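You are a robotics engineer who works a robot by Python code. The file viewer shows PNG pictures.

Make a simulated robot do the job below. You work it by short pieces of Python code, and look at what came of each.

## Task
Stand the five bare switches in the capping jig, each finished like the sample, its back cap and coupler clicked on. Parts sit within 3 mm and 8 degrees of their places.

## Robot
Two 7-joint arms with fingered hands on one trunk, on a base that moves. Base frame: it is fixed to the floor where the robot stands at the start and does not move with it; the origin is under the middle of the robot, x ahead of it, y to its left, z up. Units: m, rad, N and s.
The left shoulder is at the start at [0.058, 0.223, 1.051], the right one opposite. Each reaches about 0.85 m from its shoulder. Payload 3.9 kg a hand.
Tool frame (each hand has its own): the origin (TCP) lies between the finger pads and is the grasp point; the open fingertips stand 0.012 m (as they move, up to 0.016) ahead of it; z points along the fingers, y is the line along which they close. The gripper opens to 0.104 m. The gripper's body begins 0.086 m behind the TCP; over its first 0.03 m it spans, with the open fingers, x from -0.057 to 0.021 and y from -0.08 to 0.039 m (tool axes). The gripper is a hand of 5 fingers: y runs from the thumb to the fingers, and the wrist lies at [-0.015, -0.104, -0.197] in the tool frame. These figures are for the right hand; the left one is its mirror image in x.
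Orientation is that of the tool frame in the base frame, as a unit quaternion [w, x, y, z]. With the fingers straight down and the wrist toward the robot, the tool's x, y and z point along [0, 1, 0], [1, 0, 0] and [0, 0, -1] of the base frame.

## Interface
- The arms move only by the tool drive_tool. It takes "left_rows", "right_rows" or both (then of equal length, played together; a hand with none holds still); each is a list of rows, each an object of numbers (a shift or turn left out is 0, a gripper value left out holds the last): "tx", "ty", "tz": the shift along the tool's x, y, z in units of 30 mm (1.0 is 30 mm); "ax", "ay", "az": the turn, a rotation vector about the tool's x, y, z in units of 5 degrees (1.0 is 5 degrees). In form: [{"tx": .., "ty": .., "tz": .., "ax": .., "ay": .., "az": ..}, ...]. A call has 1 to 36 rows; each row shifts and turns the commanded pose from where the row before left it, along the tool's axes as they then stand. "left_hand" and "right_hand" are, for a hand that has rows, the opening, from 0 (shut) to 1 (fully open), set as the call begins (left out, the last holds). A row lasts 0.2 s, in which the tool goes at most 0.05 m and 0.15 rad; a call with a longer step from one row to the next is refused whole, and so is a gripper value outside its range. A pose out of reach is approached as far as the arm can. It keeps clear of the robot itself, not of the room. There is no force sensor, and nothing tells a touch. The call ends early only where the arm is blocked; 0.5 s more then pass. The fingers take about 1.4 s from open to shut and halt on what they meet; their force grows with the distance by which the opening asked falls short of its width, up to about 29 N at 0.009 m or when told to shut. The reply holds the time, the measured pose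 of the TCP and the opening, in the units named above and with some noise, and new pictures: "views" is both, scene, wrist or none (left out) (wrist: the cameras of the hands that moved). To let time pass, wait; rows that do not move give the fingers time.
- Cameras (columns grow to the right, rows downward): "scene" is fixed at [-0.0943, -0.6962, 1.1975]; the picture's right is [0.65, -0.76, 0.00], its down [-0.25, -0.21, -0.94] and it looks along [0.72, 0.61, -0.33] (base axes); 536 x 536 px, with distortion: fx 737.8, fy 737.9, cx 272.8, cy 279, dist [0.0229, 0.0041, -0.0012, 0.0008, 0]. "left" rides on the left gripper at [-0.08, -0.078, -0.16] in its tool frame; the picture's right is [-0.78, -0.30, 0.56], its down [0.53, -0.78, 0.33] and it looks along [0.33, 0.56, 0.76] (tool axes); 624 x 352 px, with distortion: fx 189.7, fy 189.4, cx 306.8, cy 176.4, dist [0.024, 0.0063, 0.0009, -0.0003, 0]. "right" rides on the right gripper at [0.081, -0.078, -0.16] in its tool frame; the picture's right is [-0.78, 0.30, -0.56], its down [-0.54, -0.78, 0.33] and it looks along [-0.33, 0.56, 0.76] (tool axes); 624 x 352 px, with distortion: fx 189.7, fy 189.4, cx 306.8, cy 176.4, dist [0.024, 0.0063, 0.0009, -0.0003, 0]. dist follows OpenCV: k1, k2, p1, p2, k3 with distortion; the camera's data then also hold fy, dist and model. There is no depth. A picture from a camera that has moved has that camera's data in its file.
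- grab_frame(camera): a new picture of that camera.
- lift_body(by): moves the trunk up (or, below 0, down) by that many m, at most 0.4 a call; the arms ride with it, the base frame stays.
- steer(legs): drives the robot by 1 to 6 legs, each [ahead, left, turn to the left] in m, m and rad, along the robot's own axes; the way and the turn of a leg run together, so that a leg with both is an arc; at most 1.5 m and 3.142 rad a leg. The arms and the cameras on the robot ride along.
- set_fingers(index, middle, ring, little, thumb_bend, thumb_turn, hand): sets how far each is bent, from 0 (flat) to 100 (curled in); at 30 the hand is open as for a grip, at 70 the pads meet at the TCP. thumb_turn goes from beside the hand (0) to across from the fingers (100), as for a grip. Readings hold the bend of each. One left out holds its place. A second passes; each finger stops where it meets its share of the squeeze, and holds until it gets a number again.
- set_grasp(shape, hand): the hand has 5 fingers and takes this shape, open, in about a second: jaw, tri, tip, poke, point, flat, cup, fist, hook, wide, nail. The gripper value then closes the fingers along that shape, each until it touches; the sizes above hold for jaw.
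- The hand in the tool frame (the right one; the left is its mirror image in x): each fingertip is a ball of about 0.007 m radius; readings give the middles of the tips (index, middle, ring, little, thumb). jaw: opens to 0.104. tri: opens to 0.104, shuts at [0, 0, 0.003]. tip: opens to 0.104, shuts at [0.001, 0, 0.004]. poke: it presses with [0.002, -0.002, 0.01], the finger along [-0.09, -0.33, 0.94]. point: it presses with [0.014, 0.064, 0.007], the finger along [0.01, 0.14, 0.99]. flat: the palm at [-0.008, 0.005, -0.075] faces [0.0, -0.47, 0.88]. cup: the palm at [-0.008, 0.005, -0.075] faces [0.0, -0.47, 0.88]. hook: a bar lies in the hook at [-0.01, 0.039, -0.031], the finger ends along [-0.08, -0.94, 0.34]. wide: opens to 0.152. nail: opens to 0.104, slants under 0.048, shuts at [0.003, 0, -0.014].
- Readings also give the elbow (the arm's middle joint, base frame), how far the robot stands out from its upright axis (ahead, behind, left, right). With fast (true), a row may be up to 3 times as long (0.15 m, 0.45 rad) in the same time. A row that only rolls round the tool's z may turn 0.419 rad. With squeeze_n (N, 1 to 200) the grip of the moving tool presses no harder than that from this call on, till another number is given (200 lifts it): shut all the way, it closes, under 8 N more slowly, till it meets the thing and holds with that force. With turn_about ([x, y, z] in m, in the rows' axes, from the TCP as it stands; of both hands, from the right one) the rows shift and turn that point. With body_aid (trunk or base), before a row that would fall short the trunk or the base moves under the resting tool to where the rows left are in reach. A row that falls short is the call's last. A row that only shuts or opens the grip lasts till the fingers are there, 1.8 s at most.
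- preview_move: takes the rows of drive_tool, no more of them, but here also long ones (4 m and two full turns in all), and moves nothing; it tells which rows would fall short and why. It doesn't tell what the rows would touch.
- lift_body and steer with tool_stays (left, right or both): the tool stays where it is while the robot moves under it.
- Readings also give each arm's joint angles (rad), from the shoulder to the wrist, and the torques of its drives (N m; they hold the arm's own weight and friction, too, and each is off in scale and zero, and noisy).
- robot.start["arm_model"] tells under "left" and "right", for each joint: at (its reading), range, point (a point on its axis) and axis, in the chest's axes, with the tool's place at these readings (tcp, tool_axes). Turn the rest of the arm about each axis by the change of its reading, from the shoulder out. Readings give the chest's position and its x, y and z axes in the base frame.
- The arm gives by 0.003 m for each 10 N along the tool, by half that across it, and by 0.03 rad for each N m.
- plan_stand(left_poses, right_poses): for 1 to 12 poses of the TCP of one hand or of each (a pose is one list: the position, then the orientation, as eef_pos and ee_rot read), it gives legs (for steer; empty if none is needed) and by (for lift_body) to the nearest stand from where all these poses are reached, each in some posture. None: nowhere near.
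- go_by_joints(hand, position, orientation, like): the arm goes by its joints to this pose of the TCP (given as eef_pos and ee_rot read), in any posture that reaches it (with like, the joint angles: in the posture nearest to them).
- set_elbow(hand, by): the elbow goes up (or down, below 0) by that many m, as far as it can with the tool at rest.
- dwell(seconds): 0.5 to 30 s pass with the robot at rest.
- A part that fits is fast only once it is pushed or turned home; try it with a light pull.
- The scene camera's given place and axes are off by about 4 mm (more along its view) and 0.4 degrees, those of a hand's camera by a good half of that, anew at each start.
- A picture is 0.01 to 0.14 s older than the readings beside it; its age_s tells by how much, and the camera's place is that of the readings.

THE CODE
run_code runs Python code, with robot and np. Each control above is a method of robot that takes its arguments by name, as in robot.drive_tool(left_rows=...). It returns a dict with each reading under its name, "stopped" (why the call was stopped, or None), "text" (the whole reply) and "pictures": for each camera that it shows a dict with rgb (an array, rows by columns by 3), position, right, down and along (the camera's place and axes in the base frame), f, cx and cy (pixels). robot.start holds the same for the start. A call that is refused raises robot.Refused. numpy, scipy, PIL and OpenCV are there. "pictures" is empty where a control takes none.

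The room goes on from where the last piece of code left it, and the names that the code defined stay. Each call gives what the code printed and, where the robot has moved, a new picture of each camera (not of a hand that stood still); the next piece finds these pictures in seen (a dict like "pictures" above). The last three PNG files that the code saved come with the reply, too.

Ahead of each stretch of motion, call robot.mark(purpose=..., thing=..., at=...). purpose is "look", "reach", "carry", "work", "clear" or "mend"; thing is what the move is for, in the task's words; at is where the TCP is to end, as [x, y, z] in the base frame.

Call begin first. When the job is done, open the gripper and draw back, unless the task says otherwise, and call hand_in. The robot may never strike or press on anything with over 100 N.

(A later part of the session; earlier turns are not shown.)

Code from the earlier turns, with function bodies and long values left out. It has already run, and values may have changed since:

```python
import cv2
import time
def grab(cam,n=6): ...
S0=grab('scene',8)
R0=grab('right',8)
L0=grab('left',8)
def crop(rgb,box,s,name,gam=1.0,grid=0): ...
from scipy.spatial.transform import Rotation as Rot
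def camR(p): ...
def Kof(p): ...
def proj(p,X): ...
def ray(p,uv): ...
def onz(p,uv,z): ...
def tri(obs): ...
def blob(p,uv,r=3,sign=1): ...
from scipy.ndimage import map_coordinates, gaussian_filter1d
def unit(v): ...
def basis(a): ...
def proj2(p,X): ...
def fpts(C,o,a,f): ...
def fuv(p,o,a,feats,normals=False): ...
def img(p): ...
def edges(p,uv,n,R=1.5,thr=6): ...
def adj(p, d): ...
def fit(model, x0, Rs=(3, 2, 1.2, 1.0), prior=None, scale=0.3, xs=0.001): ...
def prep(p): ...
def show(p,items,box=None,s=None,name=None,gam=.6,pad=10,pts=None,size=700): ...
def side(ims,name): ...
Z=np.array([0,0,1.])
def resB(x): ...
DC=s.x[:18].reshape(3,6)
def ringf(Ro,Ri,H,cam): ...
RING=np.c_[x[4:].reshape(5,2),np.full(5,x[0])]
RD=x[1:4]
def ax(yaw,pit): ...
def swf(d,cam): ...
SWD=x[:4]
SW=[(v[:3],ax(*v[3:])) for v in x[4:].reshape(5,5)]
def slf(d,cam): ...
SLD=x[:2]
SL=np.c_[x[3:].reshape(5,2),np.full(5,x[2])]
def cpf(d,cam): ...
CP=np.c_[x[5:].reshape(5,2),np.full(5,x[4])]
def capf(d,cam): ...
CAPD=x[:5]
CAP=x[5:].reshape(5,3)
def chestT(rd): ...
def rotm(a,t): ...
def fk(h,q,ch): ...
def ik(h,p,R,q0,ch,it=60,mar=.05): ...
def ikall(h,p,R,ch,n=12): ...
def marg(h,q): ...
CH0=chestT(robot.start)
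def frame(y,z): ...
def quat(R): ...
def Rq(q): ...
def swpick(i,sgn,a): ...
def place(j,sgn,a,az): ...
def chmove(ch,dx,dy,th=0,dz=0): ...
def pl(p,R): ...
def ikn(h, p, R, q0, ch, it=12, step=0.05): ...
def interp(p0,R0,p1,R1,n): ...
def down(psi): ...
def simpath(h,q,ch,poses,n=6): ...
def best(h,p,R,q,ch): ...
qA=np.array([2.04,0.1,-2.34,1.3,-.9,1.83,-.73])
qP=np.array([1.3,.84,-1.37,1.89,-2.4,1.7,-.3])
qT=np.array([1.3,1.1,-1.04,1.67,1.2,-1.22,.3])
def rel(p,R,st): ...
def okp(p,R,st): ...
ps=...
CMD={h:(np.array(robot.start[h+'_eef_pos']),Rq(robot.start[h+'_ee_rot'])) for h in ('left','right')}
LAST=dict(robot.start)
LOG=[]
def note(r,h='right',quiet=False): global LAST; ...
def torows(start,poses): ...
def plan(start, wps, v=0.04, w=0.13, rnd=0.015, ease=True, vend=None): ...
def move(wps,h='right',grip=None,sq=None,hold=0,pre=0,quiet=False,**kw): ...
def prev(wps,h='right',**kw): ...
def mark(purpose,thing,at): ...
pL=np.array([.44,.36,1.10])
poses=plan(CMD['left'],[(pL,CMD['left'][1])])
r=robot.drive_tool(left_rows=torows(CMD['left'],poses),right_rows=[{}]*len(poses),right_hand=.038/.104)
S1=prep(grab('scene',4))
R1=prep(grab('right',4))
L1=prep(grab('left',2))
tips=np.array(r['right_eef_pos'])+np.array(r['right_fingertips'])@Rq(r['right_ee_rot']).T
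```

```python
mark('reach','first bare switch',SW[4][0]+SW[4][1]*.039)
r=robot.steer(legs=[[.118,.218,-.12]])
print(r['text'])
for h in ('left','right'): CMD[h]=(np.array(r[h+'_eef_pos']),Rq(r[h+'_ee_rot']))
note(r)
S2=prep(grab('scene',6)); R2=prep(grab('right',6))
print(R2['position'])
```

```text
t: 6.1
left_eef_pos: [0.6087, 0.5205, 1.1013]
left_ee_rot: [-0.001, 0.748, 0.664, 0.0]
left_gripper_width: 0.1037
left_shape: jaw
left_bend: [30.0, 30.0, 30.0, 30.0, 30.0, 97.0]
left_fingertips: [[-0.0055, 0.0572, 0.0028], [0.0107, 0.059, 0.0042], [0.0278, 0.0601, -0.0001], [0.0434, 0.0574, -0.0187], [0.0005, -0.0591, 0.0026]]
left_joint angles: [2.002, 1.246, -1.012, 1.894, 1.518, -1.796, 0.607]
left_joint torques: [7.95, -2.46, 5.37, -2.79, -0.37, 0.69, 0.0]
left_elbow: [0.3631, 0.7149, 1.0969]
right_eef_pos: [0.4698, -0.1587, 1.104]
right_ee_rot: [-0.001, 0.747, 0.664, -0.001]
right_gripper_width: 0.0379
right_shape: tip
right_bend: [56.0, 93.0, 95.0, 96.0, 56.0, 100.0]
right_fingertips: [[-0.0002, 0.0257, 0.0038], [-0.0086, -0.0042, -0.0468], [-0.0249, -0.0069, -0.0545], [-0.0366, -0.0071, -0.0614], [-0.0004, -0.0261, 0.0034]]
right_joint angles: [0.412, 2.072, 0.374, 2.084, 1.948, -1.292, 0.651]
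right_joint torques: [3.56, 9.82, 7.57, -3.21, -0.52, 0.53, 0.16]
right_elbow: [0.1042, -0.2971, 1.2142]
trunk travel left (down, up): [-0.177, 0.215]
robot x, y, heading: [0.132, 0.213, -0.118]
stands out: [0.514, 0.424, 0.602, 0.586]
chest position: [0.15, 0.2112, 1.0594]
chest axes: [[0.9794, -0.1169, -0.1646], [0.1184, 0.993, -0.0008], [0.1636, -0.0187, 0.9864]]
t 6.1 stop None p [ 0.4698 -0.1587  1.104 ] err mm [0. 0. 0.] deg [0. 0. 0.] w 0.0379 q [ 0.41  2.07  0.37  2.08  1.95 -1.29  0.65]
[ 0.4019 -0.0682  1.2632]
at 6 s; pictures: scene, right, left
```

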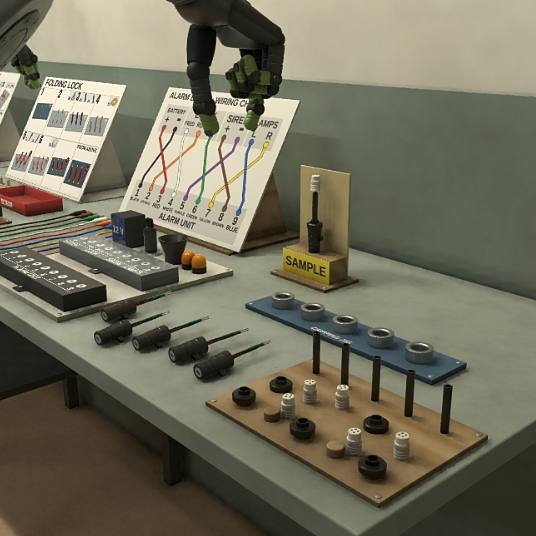

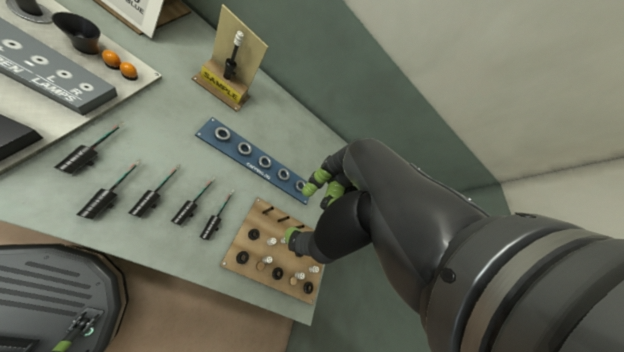

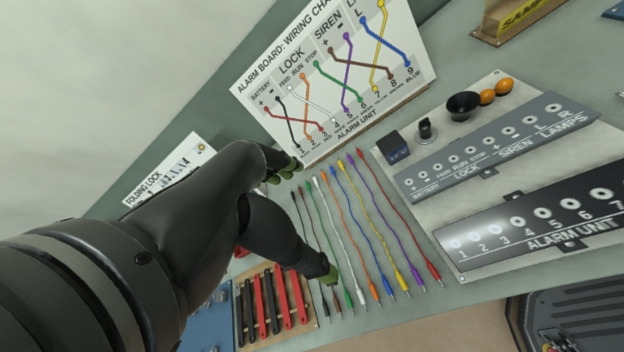

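```python
CH=chestT(LAST)
p5,Rp5=swpick(4,-1,40)
pre=p5+[0,0,.12]
m_,qq=best('right',pre,Rp5,qA,CH); print(m_,qq,fk('right',qq,CH)[2][3])
q0=np.array(LAST['right_joint angles'])
for t in np.linspace(0,1,9):
    p,R,P,_=fk('right',q0+(qq-q0)*t,CH); print(t,p.round(2),P[3].round(2),P[5].round(2),(p+R@[.081,-.078,-.16]).round(2))
o=simpath('right',qq,CH,[(p5,Rp5),(p5+[0,0,.06],Rp5),(RING[4]+[0,0,.08],place(4,-1,40,-10)[1]),place(4,-1,40,-10)])
for v in o: print(v)
```

```text
0.08120949489165175 [ 2.4217  0.4399 -2.4742  1.6751 -1.0271  1.9259 -1.0248] [ 0.388  -0.1693  1.2334]
0.0 [ 0.47 -0.16  1.11] [ 0.11 -0.29  1.22] [ 0.36 -0.16  1.3 ] [ 0.4  -0.07  1.27]
0.125 [ 0.55 -0.24  1.13] [ 0.1  -0.32  1.15] [ 0.37 -0.24  1.26] [ 0.41 -0.15  1.23]
0.25 [ 0.61 -0.27  1.14] [ 0.12 -0.34  1.08] [ 0.4  -0.28  1.19] [ 0.44 -0.19  1.16]
0.375 [ 0.67 -0.22  1.15] [ 0.17 -0.34  1.04] [ 0.45 -0.27  1.13] [ 0.49 -0.18  1.08]
0.5 [ 0.68 -0.09  1.16] [ 0.24 -0.33  1.03] [ 0.51 -0.21  1.1 ] [ 0.55 -0.15  1.03]
0.625 [0.64 0.07 1.11] [ 0.31 -0.31  1.05] [ 0.56 -0.14  1.08] [ 0.61 -0.09  1.  ]
0.75 [0.55 0.14 1.  ] [ 0.36 -0.27  1.09] [ 0.59 -0.07  1.07] [ 0.64 -0.03  0.99]
0.875 [0.5  0.06 0.9 ] [ 0.39 -0.22  1.16] [ 0.6  -0.03  1.07] [ 0.66 -0.01  0.98]
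1.0 [ 0.49 -0.11  0.93] [ 0.39 -0.17  1.23] [ 0.61 -0.02  1.09] [ 0.66 -0.05  1.01]
(np.float64(0.09622672682399669), np.float64(1.9957857195850465e-06), array([ 2.0924,  0.488 , -2.3738,  1.6499, -1.2167,  1.8304, -0.8809]))
(np.float64(0.12263750779105753), np.float64(0.00011013644624304834), array([ 2.2533,  0.4803, -2.4087,  1.6811, -1.1256,  1.8845, -0.9338]))
(np.float64(0.19037604056260315), np.float64(5.535686070716191e-07), array([ 2.0369,  1.1282, -2.0776,  1.9387, -2.5712,  1.4659, -0.2232]))
(np.float64(0.2134322088144982), np.float64(0.00013390377332750657), array([ 1.9731,  1.0752, -2.1965,  1.8984, -2.6489,  1.3987, -0.0679]))
at 6 s; pictures: none, as the robot has not moved
```

```python
pre=p5+[0,0,.115]; Rpre=swpick(4,-1,34)[1]
m_,qq=best('right',pre,Rpre,qA,CH); print(m_,qq)
mark('reach','first bare switch',p5)
r=robot.go_by_joints(hand='right',position=[float(v) for v in pre],orientation=quat(Rpre),like=[float(v) for v in qq])
CMD['right']=(pre,Rpre); note(r); print(r['right_elbow'],r['chest position'])
S3=prep(grab('scene',6)); R3=prep(grab('right',6)); print(R3['position'])
```

```text
0.11224933137089654 [ 2.431   0.4983 -2.4213  1.7522 -1.0873  1.8949 -0.915 ]
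t 12.0 stop None p [ 0.4943 -0.1119  0.9223] err mm [ 1.8 -0.1 -0. ] deg [-0.25  0.11 -0.24] w 0.038 q [ 2.42  0.51 -2.4   1.75 -1.09  1.92 -0.9 ]
[0.3783, -0.1914, 1.2281] [0.1498, 0.211, 1.0581]
[ 0.653  -0.0518  1.0155]
at 12 s; pictures: scene, right
```

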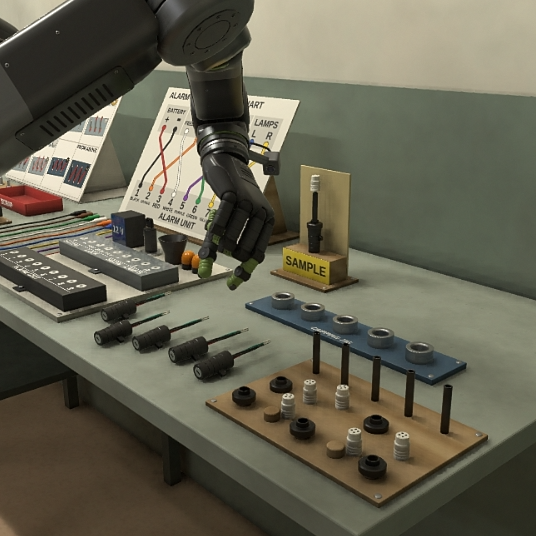

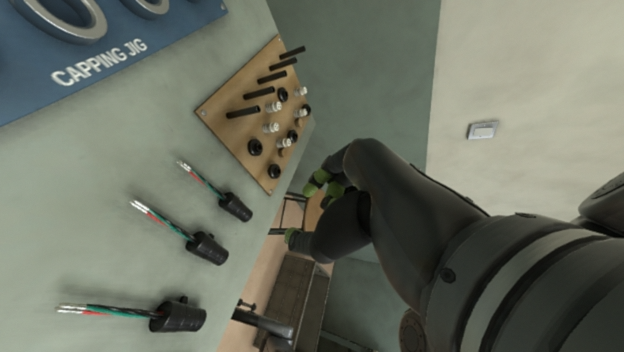

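```python
def fpts(C,o,a,f):
    a=unit(a); o=np.asarray(o,float)
    if f[0]=='c':
        _,h,r,part,n=f[:5]; c=o+a*h; v=C-c; u=unit(v-a*(v@a)); w=np.array([a[1]*u[2]-a[2]*u[1],a[2]*u[0]-a[0]*u[2],a[0]*u[1]-a[1]*u[0]])
        if part=='all': t=np.linspace(0,2*np.pi,n,endpoint=False)
        elif part=='near': t=np.linspace(-1.15,1.15,n)
        elif part=='far': t=np.pi+np.linspace(-1.15,1.15,n)
        else: t=np.linspace(part[0],part[1],n)
        rad=np.cos(t)[:,None]*u+np.sin(t)[:,None]*w
        return c+r*rad, -np.sin(t)[:,None]*u+np.cos(t)[:,None]*w, rad
    _,h0,r0,h1,r1,n=f[:6]; sides=f[6] if len(f)>6 else (1,-1)
    v=C-o; hc=v@a; vp=v-a*hc; d=np.linalg.norm(vp); u=vp/d; w=np.array([a[1]*u[2]-a[2]*u[1],a[2]*u[0]-a[0]*u[2],a[0]*u[1]-a[1]*u[0]])
    k=(r1-r0)/(h1-h0); cs=min(.99,max(-.99,(r0+k*(hc-h0))/d)); sn=np.sqrt(1-cs*cs)
    s=np.linspace(0,1,n); Xs=[];Ts=[];Ns=[]
    for sg in sides:
        rad=cs*u+sg*sn*w
        Xs.append(o+(h0+(h1-h0)*s)[:,None]*a+(r0+(r1-r0)*s)[:,None]*rad); Ts.append(np.tile(unit(a+k*rad),(n,1))); Ns.append(np.tile(rad,(n,1)))
    return np.vstack(Xs),np.vstack(Ts),np.vstack(Ns)
def camR(p): return np.array([p['right'],p['down'],p['along']])
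def orth(p):
    U,_,Vt=np.linalg.svd(camR(p)); p['right'],p['down'],p['along']=U@Vt; return p
def fuv(p,o,a,feats,normals=False):
    L=[fpts(p['position'],o,a,f) for f in feats]
    X=np.vstack([l[0] for l in L]); uv=proj2(p,X)
    if not normals: return uv
    T=np.vstack([l[1] for l in L]); t=proj2(p,X+1e-4*T)-uv; t/=np.linalg.norm(t,axis=1)[:,None]
    n=np.stack([t[:,1],-t[:,0]],1); o_=proj2(p,X+1e-4*np.vstack([l[2] for l in L]))-uv
    return uv,n*np.where((n*o_).sum(1)<0,-1,1)[:,None]
_prep=prep
def prep(p): return _prep(orth(p))
for p in (S0,R0,L0,S1,R1,L1,S2,R2,S3,R3): orth(p)
HMASK=np.zeros((352,624),np.uint8)
cv2.fillPoly(HMASK,[np.array([(298,186),(325,155),(352,134),(380,136),(490,210),(624,232),(624,352),(425,352),(372,246),(325,268),(280,250),(280,222),(312,222),(320,200),(300,200)],np.int32)],1)
def hmask(p,uv,kind):
    if kind=='S': return np.ones(len(uv))
    u=np.clip(uv[:,0].round().astype(int),0,623); v=np.clip(uv[:,1].round().astype(int),0,351)
    if kind=='L': return 1.*(u>345)|0 if False else 1.*((u>345)|(v<130))
    return 1.-HMASK[v,u]
class GN:
    def __init__(s): s.x={}; s.pr={}; s.T=[]
    def var(s,k,v,sig=None,mean=None):
        s.x[k]=np.array(v,float).ravel()
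        if sig is not None: s.pr[k]=(np.array(v if mean is None else mean,float).ravel(),np.broadcast_to(np.array(sig,float),s.x[k].shape))
    def edge(s,keys,fn,kind,bias=None,sig=.3,mask=None): s.T.append(dict(keys=keys,fn=fn,kind=kind,bias=bias,sig=sig,mask=mask))
    def res(s,keys,fn): s.T.append(dict(keys=keys,fn=fn,kind=None))
    def solve(s,Rs=(2,1.5,1,1),inner=2,thr=6):
        idx={};n=0
        for k,v in s.x.items(): idx[k]=np.arange(n,n+len(v)); n+=len(v)
        for R in Rs:
            lin=[]
            for t in s.T:
                xs=[s.x[k] for k in t['keys']]
                if t['kind']:
                    p,o,a,fe=t['fn'](*xs); uv,nn=fuv(p,o,a,fe,True)
                    b=s.x[t['bias']][0] if t['bias'] else 0
                    e,w=edges(p,uv+b*nn,nn,R,thr); w=w*(t['mask'](uv) if t['mask'] else hmask(p,uv,t['kind']))
                    if (w>0).sum()<2: t['n']=0; t['rms']=0; continue
                    f=lambda xs:((fuv(*t['fn'](*xs))-e)*nn).sum(1)
                    r=((uv-e)*nn).sum(1)+b; t['n']=int((w>0).sum()); t['rms']=np.sqrt((w*r*r).sum()/w.sum()); t['e']=e; t['w']=w; t['r']=r
                else: f=lambda xs:np.atleast_1d(t['fn'](*xs)); r=f(xs); w=None; b=0
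                cols=[];ii=[]
                for j,k in enumerate(t['keys']):
                    for m in range(len(xs[j])):
                        x2=list(xs); x2[j]=xs[j].copy(); x2[j][m]+=1e-5; cols.append((f(x2)+b-r)/1e-5); ii.append(idx[k][m])
                if t['kind'] and t['bias']: cols.append(np.ones(len(r))); ii.append(idx[t['bias']][0])
                lin.append((np.array(ii),np.array(cols).T,r,w,t.get('sig')))
            dx=np.zeros(n)
            for it in range(5):
                H=np.eye(n)*1e-2; g=np.zeros(n)
                for ii,J,r,w,sg in lin:
                    if w is None: W=np.ones(len(r))
                    else:
                        sc=max(sg,R/3); rr=r+J@dx[ii]; W=w*w/sg**2/(1+(rr/sc)**2)**(1 if R>1.2 else 2)*.5
                    H[np.ix_(ii,ii)]+=J.T@(J*W[:,None]); g[ii]+=J.T@(W*r)
                for k,(m,sg) in s.pr.items(): H[idx[k],idx[k]]+=1/sg**2; g[idx[k]]+=(s.x[k]-m)/sg**2
                dx=-np.linalg.solve(H,g)
            for k in s.x: s.x[k]=s.x[k]+dx[idx[k]]
        sd=np.sqrt(np.diag(np.linalg.inv(H))); s.sd={k:sd[idx[k]] for k in s.x}; return s
def above(p,o,a): return (p['position']-o)@a>0
def F_ring(d):
    Ro,Ri,H=d; return [('c',0,Ro,'far',12),('l',-H+.003,Ro,-.003,Ro,3),('c',0,Ri,'near',8)]
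def F_sw(p,k,w,d,lying=True):
    r0,r1,L,rw=d; v=p['position']-k-w*.025; hc=v@w
    F=[('l',.060,rw,.102,rw,12)]
    sd=(1,-1)
    if lying:
        u=unit(v-w*hc); ww=np.cross(w,u); sd=tuple(s for s in (1,-1) if s*ww[2]>-.45)
    F+=[('l',.002,r0,.011,r0,4,sd),('l',.036,r1,L-.002,r1,4,sd)]
    hf=(p['position']-k)@w; hb=hf-L
    F+=[('c',0,r0,(2.3,4.0) if hf<0 else (-.85,.85),6)]
    if hb<0: F+=[('c',L,r1,(.45,1.),3),('c',L,r1,(-1.,-.45),3)]
    else: F+=[('c',L,r1,(2.1,2.7),3),('c',L,r1,(-2.7,-2.1),3)]
    return F
def F_sl(d): r,L=d; return [('l',-L+.003,r,-.003,r,10),('c',0,r,'far',3),('c',-L,r,'near',3)]
def F_cp(d): rt,rb,H=d; return [('c',0,rt,'far',7),('l',-H+.001,rb,-.0095,rb,4),('c',-H,rb,'near',4)]
def F_cap(d,flat):
    R,h1,h2=d; return [('l',-h2+.001,R,-h1-.001,R,2),('c',-h2,R,(.6,1.3),4),('c',-h2,R,(-1.3,-.6),4),('c',-h1,R,(1.8,2.4),4),('c',-h1,R,(-2.4,-1.8),4)]
def basemove(p,b):
    q=dict(p); Rz=rotm(Z,b[2]); c=np.array([.5,-.1,0]); q['position']=Rz@(p['position']-c)+c+[b[0],b[1],0]
    for k in ('right','down','along'): q[k]=Rz@p[k]
    return q
W=dict(S=DC[0].copy(),R=DC[1].copy(),L=DC[2].copy(),base=np.zeros(3),ringd=RD.copy(),swd=SWD.copy(),sld=SLD.copy(),cpd=np.array([.0063,.0071,.0243]),capd=CAPD[:3].copy(),
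  zr=[RING[0,2]],zs=[SL[0,2]],zc=[CP[0,2]],zcap=[CAP[0,2],CAP[1,2]],swz=[.8055,.045])
for i in range(5):
    W['ring%d'%i]=RING[i,:2]; W['sl%d'%i]=SL[i,:2]; W['cp%d'%i]=CP[i,:2]; W['cap%d'%i]=CAP[i,:2]
    W['sw%d'%i]=[SW[i][0][0],SW[i][0][1],np.arctan2(SW[i][1][1],SW[i][1][0])]
ALL=[t+str(i) for t in ('ring','sw','sl','cp','cap') for i in range(5)]
VIEWS=[dict(n='S2',p=S2,k='S',pre=0,obj=ALL),dict(n='R0',p=R0,k='R',pre=1,obj=ALL),dict(n='L0',p=L0,k='L',pre=1,obj=ALL[:10]+['sl0']),dict(n='L1',p=L1,k='L',pre=1,obj=['ring0','ring1','sw0','sw1','sw2']),
 dict(n='R2',p=R2,k='R',pre=0,obj=ALL),dict(n='R3',p=R3,k='R',pre=0,obj=ALL)]
def objterm(o):
    t=o[:-1]; i=int(o[-1])
    if t=='ring': return [o,'zr','ringd'],lambda p,xy,z,d:(p,np.r_[xy,z],Z,F_ring(d))
    if t=='sl': return [o,'zs','sld'],lambda p,xy,z,d:(p,np.r_[xy,z],Z,F_sl(d))
    if t=='cp': return [o,'zc','cpd'],lambda p,xy,z,d:(p,np.r_[xy,z],Z,F_cp(d))
    if t=='cap': return [o,'zcap','capd'],lambda p,xy,z,d:(p,np.r_[xy,z[i%2]],Z,F_cap(d,i%2))
    if t=='sw':
        def f(p,v,z,d):
            k=np.r_[v[:2],z[0]]; w=ax(v[2],z[1]); return p,k,w,F_sw(p0(p),k,w,d)
        return [o,'swz','swd'],f
def p0(p): return {'position':p.get('pos0',p['position'])}
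def viewcam(V,m,nz=None,b=None):
    p=V['p']; p['pos0']=p['position']
    q=adj(p,m if nz is None else m+nz)
    return basemove(q,b) if b is not None else q
def vcam(V): return viewcam(V,W[V['k']],W.get('n'+V['n']),W['base'] if V['pre'] else None)
def invis(V,o):
    ks,fn=objterm(o); p,oo,a,fe=fn(vcam(V),*[np.array(W[k],float) for k in ks])
    if (oo-p['position'])@p['along']<.03: return False
    uv=fuv(p,oo,a,fe); H_,W_=p['rgb'].shape[:2]
    return (((uv[:,0]>2)&(uv[:,0]<W_-3)&(uv[:,1]>2)&(uv[:,1]<H_-3))*hmask(p,uv,V['k'])).mean()>.4
SIGC={'S':[.003,.003,.005,.005,.005,.005],'R':[.0018,.0018,.0028,.003,.003,.003]}; SIGC['L']=SIGC['R']
def bundle(Rs=(2,1.5,1,1),views=None,extra=None):
    g=GN()
    for k,v in W.items():
        if k in SIGC: g.var(k,v,SIGC[k],np.zeros(6))
        elif k=='base': g.var(k,v,[.001,.001,.001],np.zeros(3))
        elif k[0]=='n': g.var(k,v,[.0005]*3+[.001]*3,np.zeros(6))
        elif k[0]=='b': g.var(k,v,.3,[0])
        elif k[-1]=='d': g.var(k,v,.0007)
        else: g.var(k,v,.02)
    for V in (views or VIEWS):
        ck=[V['k']]
        if V['k']!='S':
            if 'n'+V['n'] not in g.x: g.var('n'+V['n'],np.zeros(6),[.0005]*3+[.001]*3)
            ck.append('n'+V['n'])
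            if V['pre']: ck.append('base')
        for o in V['obj']:
            if not invis(V,o): continue
            ks,fn=objterm(o); b='b'+V['k']+o[:-1]
            if b not in g.x: g.var(b,[0],.3)
            g.edge(ck+ks,lambda *x,V=V,fn=fn,n=len(ck):fn(viewcam(V,*x[:n]),*x[n:]),V['k'],b); g.T[-1]['name']=V['n']+':'+o
    if extra: extra(g)
    g.solve(Rs); W.update(g.x); return g
def showV(V,name=None,**kw):
    it=[]
    for o in V['obj']:
        if invis(V,o): ks,fn=objterm(o); it.append(fn(vcam(V),*[np.array(W[k],float) for k in ks])[1:])
    return show(vcam(V),it,name=name,**kw)
showV(VIEWS[-1],'a.png',size=1400)
t0=time.time(); g=bundle((4,3,2,1.5,1,1)); print(time.time()-t0)
def rep(g,ks=None):
    for k in (ks or g.x): print(k,(g.x[k]*1000).round(1),(g.sd[k]*1000).round(1))
rep(g)
showV(VIEWS[-1],'b.png',size=1400); showV(VIEWS[-2],'c.png',size=1200)
```

```text
15.183908700942993
S [-0.5 -2.7  1.7  3.2 -5.7  1.3] [1.4 1.5 1.7 1.1 1.5 1.2]
R [ 0.4  1.8 -0.8  0.   2.8  7. ] [1.1 0.7 0.9 1.4 1.1 1.1]
L [ 1.4  0.1  0.2  5.2  4.9 -1.6] [1.1 1.2 1.3 1.5 1.8 1.5]
base [ 0.1  0.2 -0.1] [0.7 0.7 0.8]
ringd [13.4 10.6 16.3] [0.2 0.2 0.7]
swd [ 9.7 11.1 47.3  0.9] [0.1 0.1 0.2 0.1]
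sld [ 4.3 51.7] [0.1 0.3]
cpd [ 6.1  7.2 24.5] [0.3 0.2 0.4]
capd [12.9  6.  12.2] [0.2 0.5 0.5]
zr [821.7] [1.4]
zs [857.4] [1.4]
zc [829.6] [1.4]
zcap [823.  817.9] [1.4 1.5]
swz [809.2  49.3] [1.4 2.4]
ring0 [691.3 -41.8] [0.8 0.8]
sl0 [ 549.6 -212.4] [0.6 0.6]
cp0 [ 488.  -250.7] [0.7 0.7]
cap0 [ 438.6 -197.3] [0.6 0.6]
sw0 [494.7 122.4 -78.3] [0.7 0.9 3.1]
ring1 [ 683.1 -103.1] [0.8 0.7]
sl1 [ 543.6 -258.1] [0.7 0.7]
cp1 [ 447.5 -253. ] [0.7 0.7]
cap1 [ 491.8 -206. ] [0.6 0.6]
sw1 [437.9  62.  -58.1] [0.7 0.8 2.7]
ring2 [ 675.  -164.8] [0.7 0.7]
sl2 [ 537.5 -303.8] [0.7 0.7]
cp2 [ 501.  -285.2] [0.7 0.7]
cap2 [ 426.3 -288.9] [0.7 0.7]
sw2 [ 459.5   10.7 -112.8] [0.7 0.7 2.2]
ring3 [ 666.8 -226.4] [0.8 0.7]
sl3 [ 531.4 -349.6] [0.7 0.7]
cp3 [ 433.9 -346.9] [0.7 0.7]
cap3 [ 487.2 -337.5] [0.7 0.7]
sw3 [ 465.4  -51.8 -179.4] [0.6 0.7 2.4]
ring4 [ 658.3 -288. ] [0.8 0.7]
sl4 [ 525.3 -395.4] [0.7 0.8]
cp4 [ 456.9 -385.9] [0.7 0.8]
cap4 [ 414.  -380.4] [0.7 0.8]
sw4 [ 453.3 -110.4  -91.8] [0.6 0.6 2.6]
bSring [-560.3] [77.3]
bSsw [842.] [77.4]
bSsl [-95.6] [112.2]
bScp [-36.9] [205.]
bScap [126.7] [194.6]
nR0 [ 0.1 -0.2 -0.2  0.4 -0.2  0.5] [0.4 0.5 0.4 0.8 0.8 0.8]
bRring [-622.8] [63.7]
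bRsw [-292.5] [64.7]
bRsl [-335.2] [68.]
bRcp [122.1] [109.4]
bRcap [-71.2] [106.5]
nL0 [-0.1 -0.2  0.2  0.5 -0.1 -0.5] [0.4 0.4 0.4 0.9 0.9 0.9]
bLring [-554.5] [89.1]
bLsw [-171.2] [62.6]
bLsl [-215.5] [142.9]
nL1 [ 0.2  0.2 -0.2  0.1  0.6  0.3] [0.5 0.5 0.5 0.9 0.9 0.9]
nR2 [ 0.5 -0.  -0.   0.   0.6 -0. ] [0.4 0.5 0.4 0.8 0.8 0.8]
nR3 [-0.5  0.4  0.2 -0.4 -0.1  0.3] [0.4 0.5 0.5 0.8 0.9 0.8]
at 12 s; pictures: a.png, b.png, c.png
```

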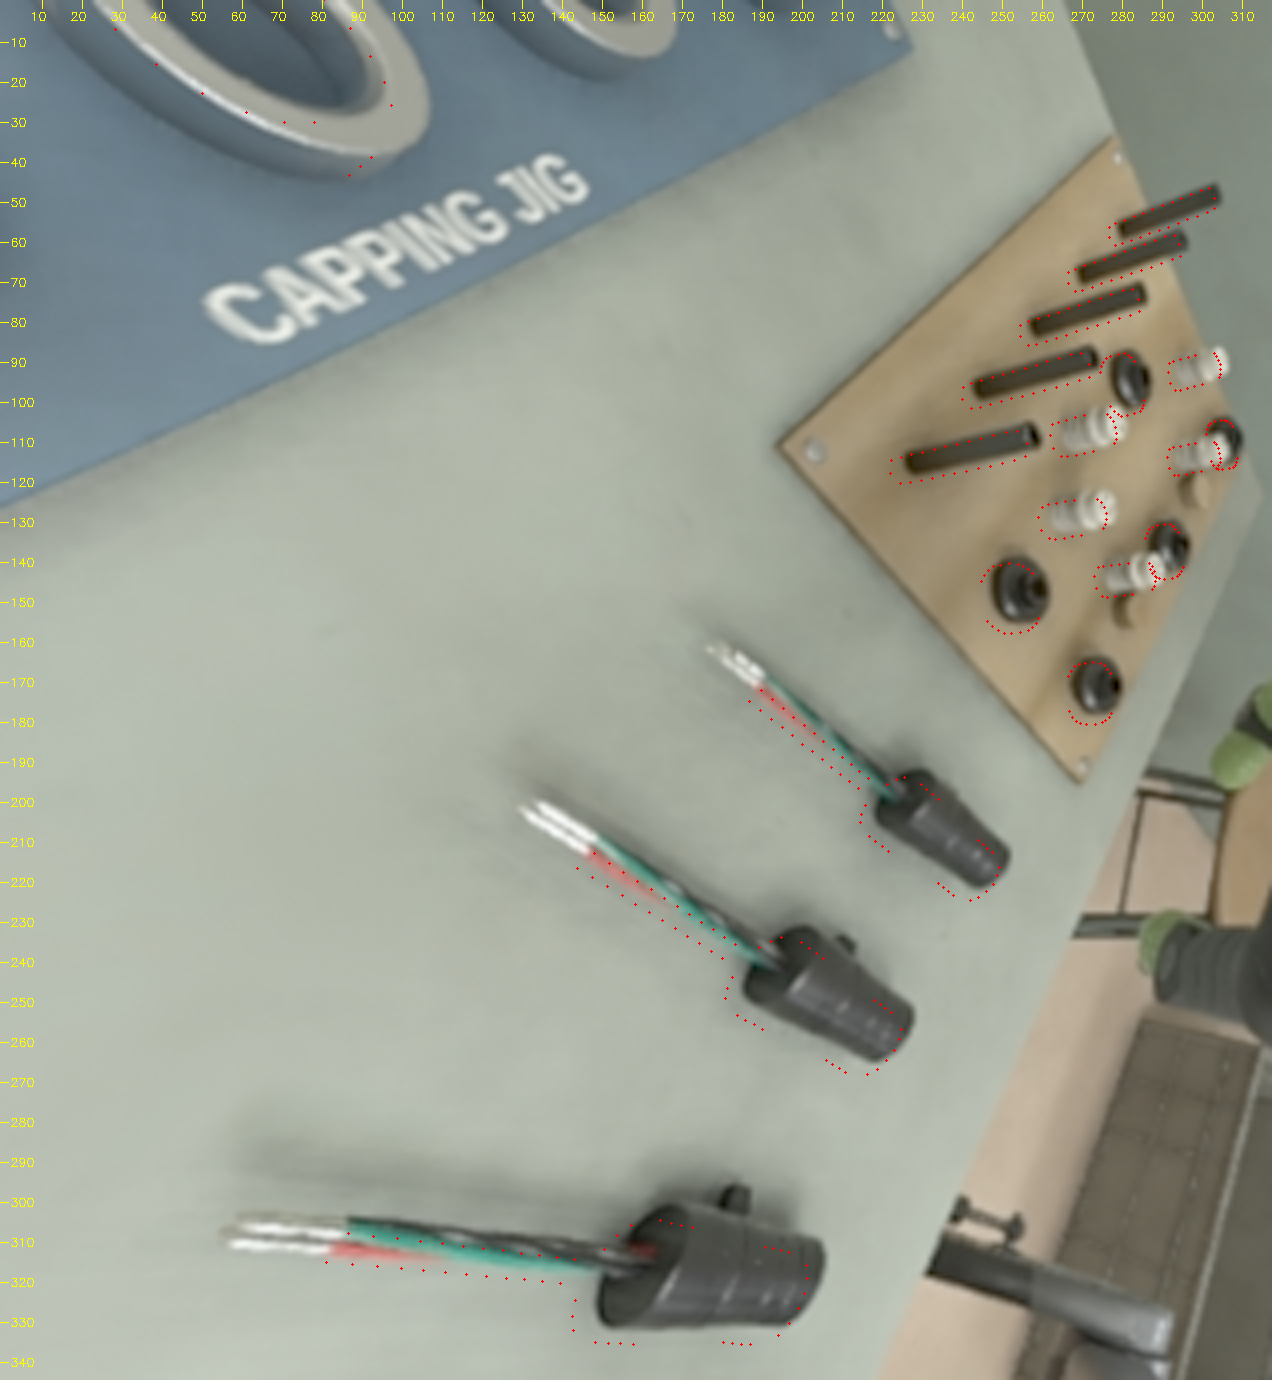

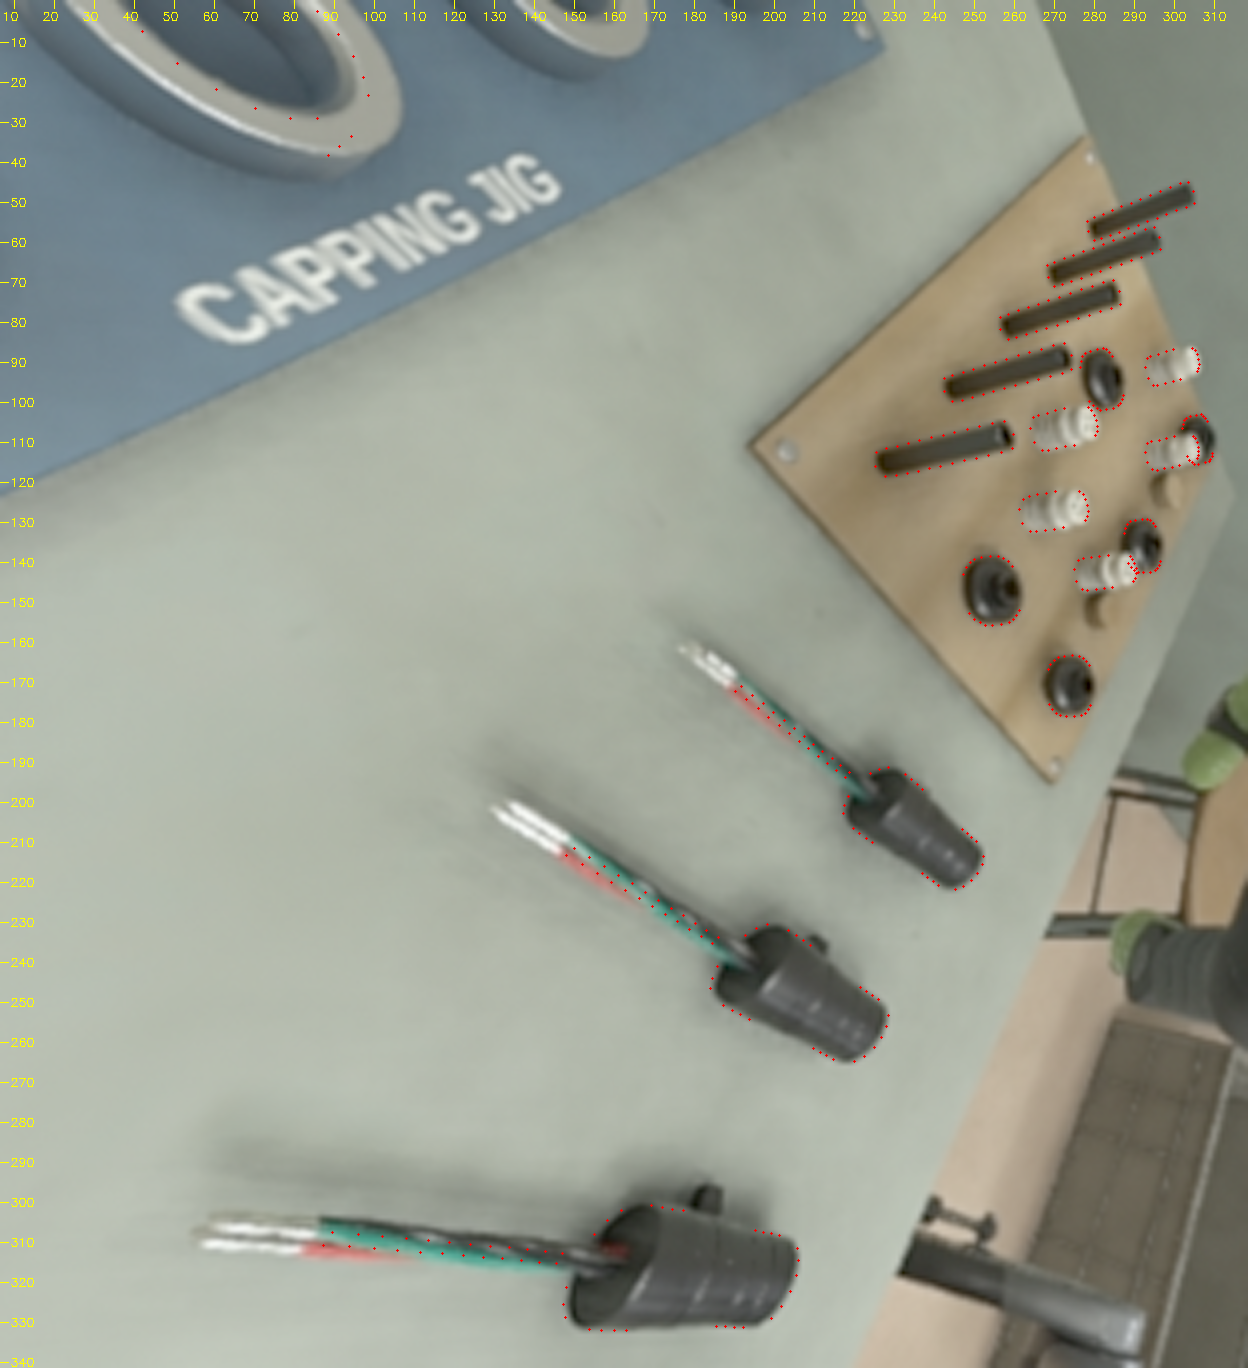

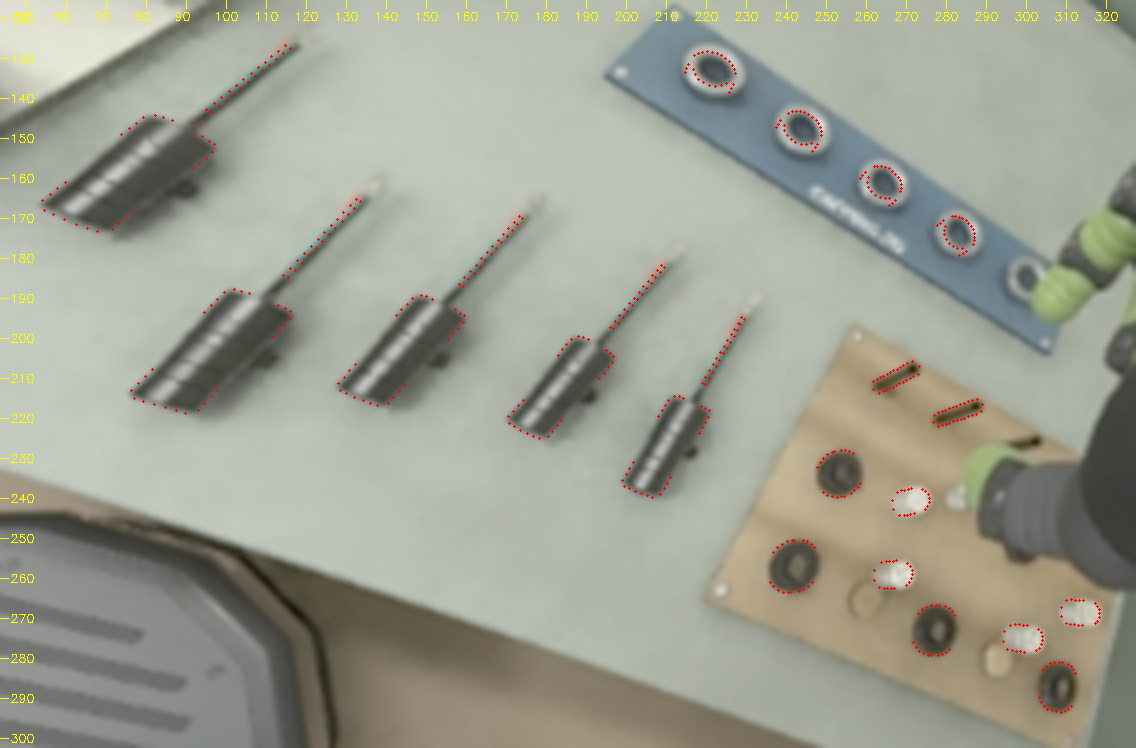

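```python
from scipy.ndimage import spline_filter
def prep(p):
    orth(p); I=img(p).astype(float); p['_sp']=[spline_filter(I.min(2),3),spline_filter(I.mean(2),3)]; return p
for p in (S0,R0,L0,S1,R1,L1,S2,R2,S3,R3): prep(p)
class Ft(tuple): pol=1
def neg(f): f=Ft(f); f.pol=-1; return f
def anyp(f): f=Ft(f); f.pol=0; return f
def polar(fe): return np.concatenate([np.full(f[4] if f[0]=='c' else f[5]*(len(f[6]) if len(f)>6 else 2),getattr(f,'pol',1)) for f in fe])
def edges(p,uv,n,R=1.5,thr=6,pol=None):
    s=np.arange(-R-1,R+1.01,.125)
    xs=uv[:,0,None]+n[:,0,None]*s; ys=uv[:,1,None]+n[:,1,None]*s
    pr=map_coordinates(p['_sp'][0],[ys,xs],order=3,prefilter=False,mode='nearest')
    g=gaussian_filter1d(pr,3,axis=1,order=1,mode='nearest')*8
    if pol is None: pol=np.zeros(len(uv))
    g=np.where(pol[:,None]==0,np.abs(g),g*pol[:,None])
    pk=np.pad((g[:,1:-1]>=g[:,:-2])&(g[:,1:-1]>g[:,2:]),((0,0),(1,1)))
    sc=g*pk*(np.abs(s)<=R)*np.exp(-.5*(s/(R*1.0))**2)
    i=np.clip(sc.argmax(1),1,len(s)-2); j=np.arange(len(uv))
    a,b,c=g[j,i-1],g[j,i],g[j,i+1]; off=s[i]+.125*np.clip(.5*(a-c)/(a-2*b+c-1e-9),-1,1)
    H,W_=p['rgb'].shape[:2]
    w=(sc.max(1)>thr)*np.clip(b/25,0,1)*((uv[:,0]>2)&(uv[:,0]<W_-3)&(uv[:,1]>2)&(uv[:,1]<H-3))
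    return uv+n*off[:,None],w
def solve(s,Rs=(2,1.5,1,1),thr=5):
    idx={};n=0
    for k,v in s.x.items(): idx[k]=np.arange(n,n+len(v)); n+=len(v)
    for R in Rs:
        lin=[]
        for t in s.T:
            xs=[s.x[k] for k in t['keys']]
            if t['kind']:
                p,o,a,fe=t['fn'](*xs); uv,nn=fuv(p,o,a,fe,True)
                b=s.x[t['bias']][0] if t['bias'] else 0
                e,w=edges(p,uv+b*nn,nn,R,thr,polar(fe)); w=w*(t['mask'](uv) if t['mask'] else hmask(p,uv,t['kind']))
                t['e']=e; t['w']=w
                if (w>0).sum()<2: t['n']=0; t['rms']=0; continue
                f=lambda xs:((fuv(*t['fn'](*xs))-e)*nn).sum(1)
                r=((uv-e)*nn).sum(1)+b; t['n']=int((w>0).sum()); t['rms']=np.sqrt((w*r*r).sum()/w.sum()); t['r']=r
            else: f=lambda xs:np.atleast_1d(t['fn'](*xs)); r=f(xs); w=None; b=0
            cols=[];ii=[]
            for j,k in enumerate(t['keys']):
                for m in range(len(xs[j])):
                    x2=list(xs); x2[j]=xs[j].copy(); x2[j][m]+=1e-6; cols.append((f(x2)+b-r)/1e-6); ii.append(idx[k][m])
            if t['kind'] and t['bias']: cols.append(np.ones(len(r))); ii.append(idx[t['bias']][0])
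            lin.append((np.array(ii),np.array(cols).T,r,w,t.get('sig')))
        dx=np.zeros(n)
        for it in range(5):
            H=np.eye(n)*1e-2; g=np.zeros(n)
            for ii,J,r,w,sg in lin:
                if w is None: W_=np.ones(len(r))
                else:
                    sc=max(sg*1.5,R/2.5); rr=r+J@dx[ii]; W_=w*w/sg**2/(1+(rr/sc)**2)**(1 if R>1.2 else 2)*.5
                H[np.ix_(ii,ii)]+=J.T@(J*W_[:,None]); g[ii]+=J.T@(W_*r)
            for k,(m,sg) in s.pr.items(): H[idx[k],idx[k]]+=1/sg**2; g[idx[k]]+=(s.x[k]-m)/sg**2
            dx=-np.linalg.solve(H,g)
        for k in s.x: s.x[k]=s.x[k]+dx[idx[k]]
    sd=np.sqrt(np.diag(np.linalg.inv(H))); s.sd={k:sd[idx[k]] for k in s.x}; return s
GN.solve=solve
def F_ring(d):
    Ro,Ri,H=d; return [neg(('c',0,Ro,'far',12)),neg(('c',0,Ro,(1.2,1.9),3)),neg(('c',0,Ro,(-1.9,-1.2),3)),('c',0,Ri,'near',8)]
def F_cp(d): rt,rb,H=d; return [neg(('c',0,rt,'far',7)),neg(('l',-H+.001,rb,-.0095,rb,4)),neg(('c',-H,rb,'near',4))]
W['ringd']=np.array([.017,.0115,.0163]); W['swd']=np.array([.0096,.011,.0472,.0021])
for k in list(W):
    if k[0]=='b' and k!='base': W[k]=np.zeros(1)
for i in range(5): W['ring%d'%i]=RING[i,:2]+[-.003,-.002]
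g=bundle((2,1.5,1.5,1,1)); rep(g)
showV(VIEWS[-1],'b.png',size=1400); showV(VIEWS[-2],'c.png',size=1200); showV(VIEWS[0],'a.png',size=1500)
```

```text
S [-2.5  0.5  2.7  7.3 -3.2 -3.8] [1.4 1.4 1.6 1.  1.4 1.1]
R [ 1.1  1.4 -1.1  0.4  2.   5.6] [1.1 0.7 0.9 1.4 1.1 1.1]
L [ 1.5 -0.5 -1.   3.4  3.7 -1.9] [1.1 1.2 1.2 1.5 1.7 1.5]
base [ 0.3 -0.2  0.1] [0.7 0.7 0.8]
ringd [17.1 11.1 16.3] [0.1 0.2 0.7]
swd [ 9.3 11.  46.7  1.9] [0.1 0.1 0.2 0.1]
sld [ 4.3 51.7] [0.1 0.3]
cpd [ 6.1  7.3 23.5] [0.3 0.3 0.4]
capd [12.8  6.  12.2] [0.2 0.5 0.5]
zr [823.7] [1.4]
zs [858.1] [1.3]
zc [830.3] [1.4]
zcap [823.5 818.5] [1.4 1.5]
swz [810.2  44.6] [1.4 2.1]
ring0 [692.6 -42.5] [0.8 0.8]
sl0 [ 550.  -212.7] [0.6 0.6]
cp0 [ 488.4 -250.9] [0.7 0.7]
cap0 [ 438.8 -197.9] [0.6 0.6]
sw0 [494.5 122.1 -89.9] [0.7 0.9 2.8]
ring1 [ 684.2 -103.9] [0.8 0.7]
sl1 [ 544.  -258.3] [0.7 0.6]
cp1 [ 447.8 -253.3] [0.7 0.7]
cap1 [ 492.1 -206.5] [0.6 0.6]
sw1 [437.8  61.8 -71. ] [0.7 0.8 2.5]
ring2 [ 676.1 -165.5] [0.7 0.7]
sl2 [ 538. -304.] [0.7 0.7]
cp2 [ 501.5 -285.2] [0.7 0.7]
cap2 [ 426.7 -289.3] [0.7 0.7]
sw2 [ 459.5   10.5 -123.6] [0.6 0.7 2.2]
ring3 [ 668.2 -227.1] [0.8 0.7]
sl3 [ 531.9 -349.7] [0.7 0.7]
cp3 [ 434.3 -347.1] [0.7 0.7]
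cap3 [ 487.7 -337.7] [0.7 0.7]
sw3 [ 465.5  -51.8 -195.1] [0.6 0.7 2.4]
ring4 [ 660.  -288.5] [0.8 0.7]
sl4 [ 525.9 -395.4] [0.7 0.7]
cp4 [ 457.4 -385.9] [0.7 0.8]
cap4 [ 414.5 -380.7] [0.7 0.8]
sw4 [ 453.6 -110.5 -106.4] [0.6 0.6 2.5]
bSring [-384.2] [76.1]
bSsw [147.8] [70.5]
bSsl [-135.8] [111.7]
bScp [-173.2] [215.7]
bScap [165.4] [192.7]
nR0 [ 0.2 -0.2 -0.3  0.4 -0.6  0.9] [0.4 0.5 0.4 0.8 0.8 0.8]
bRring [-82.2] [59.1]
bRsw [-19.5] [58.3]
bRsl [-362.] [67.3]
bRcp [93.] [112.3]
bRcap [-19.7] [106.4]
nL0 [-0.1 -0.2  0.4  0.1 -0.5 -0.6] [0.4 0.4 0.4 0.9 0.9 0.8]
bLring [-18.8] [86.7]
bLsw [13.6] [54.4]
bLsl [-278.7] [142.5]
nL1 [ 0.3  0.2 -0.4  0.3  0.9  0.4] [0.5 0.5 0.5 0.9 0.9 0.8]
nR2 [ 0.4  0.   0.  -0.1  0.6 -0.2] [0.4 0.5 0.4 0.8 0.8 0.8]
nR3 [-0.5  0.3  0.2 -0.2  0.2 -0.1] [0.4 0.5 0.5 0.8 0.9 0.8]
at 12 s; pictures: b.png, c.png, a.png
```

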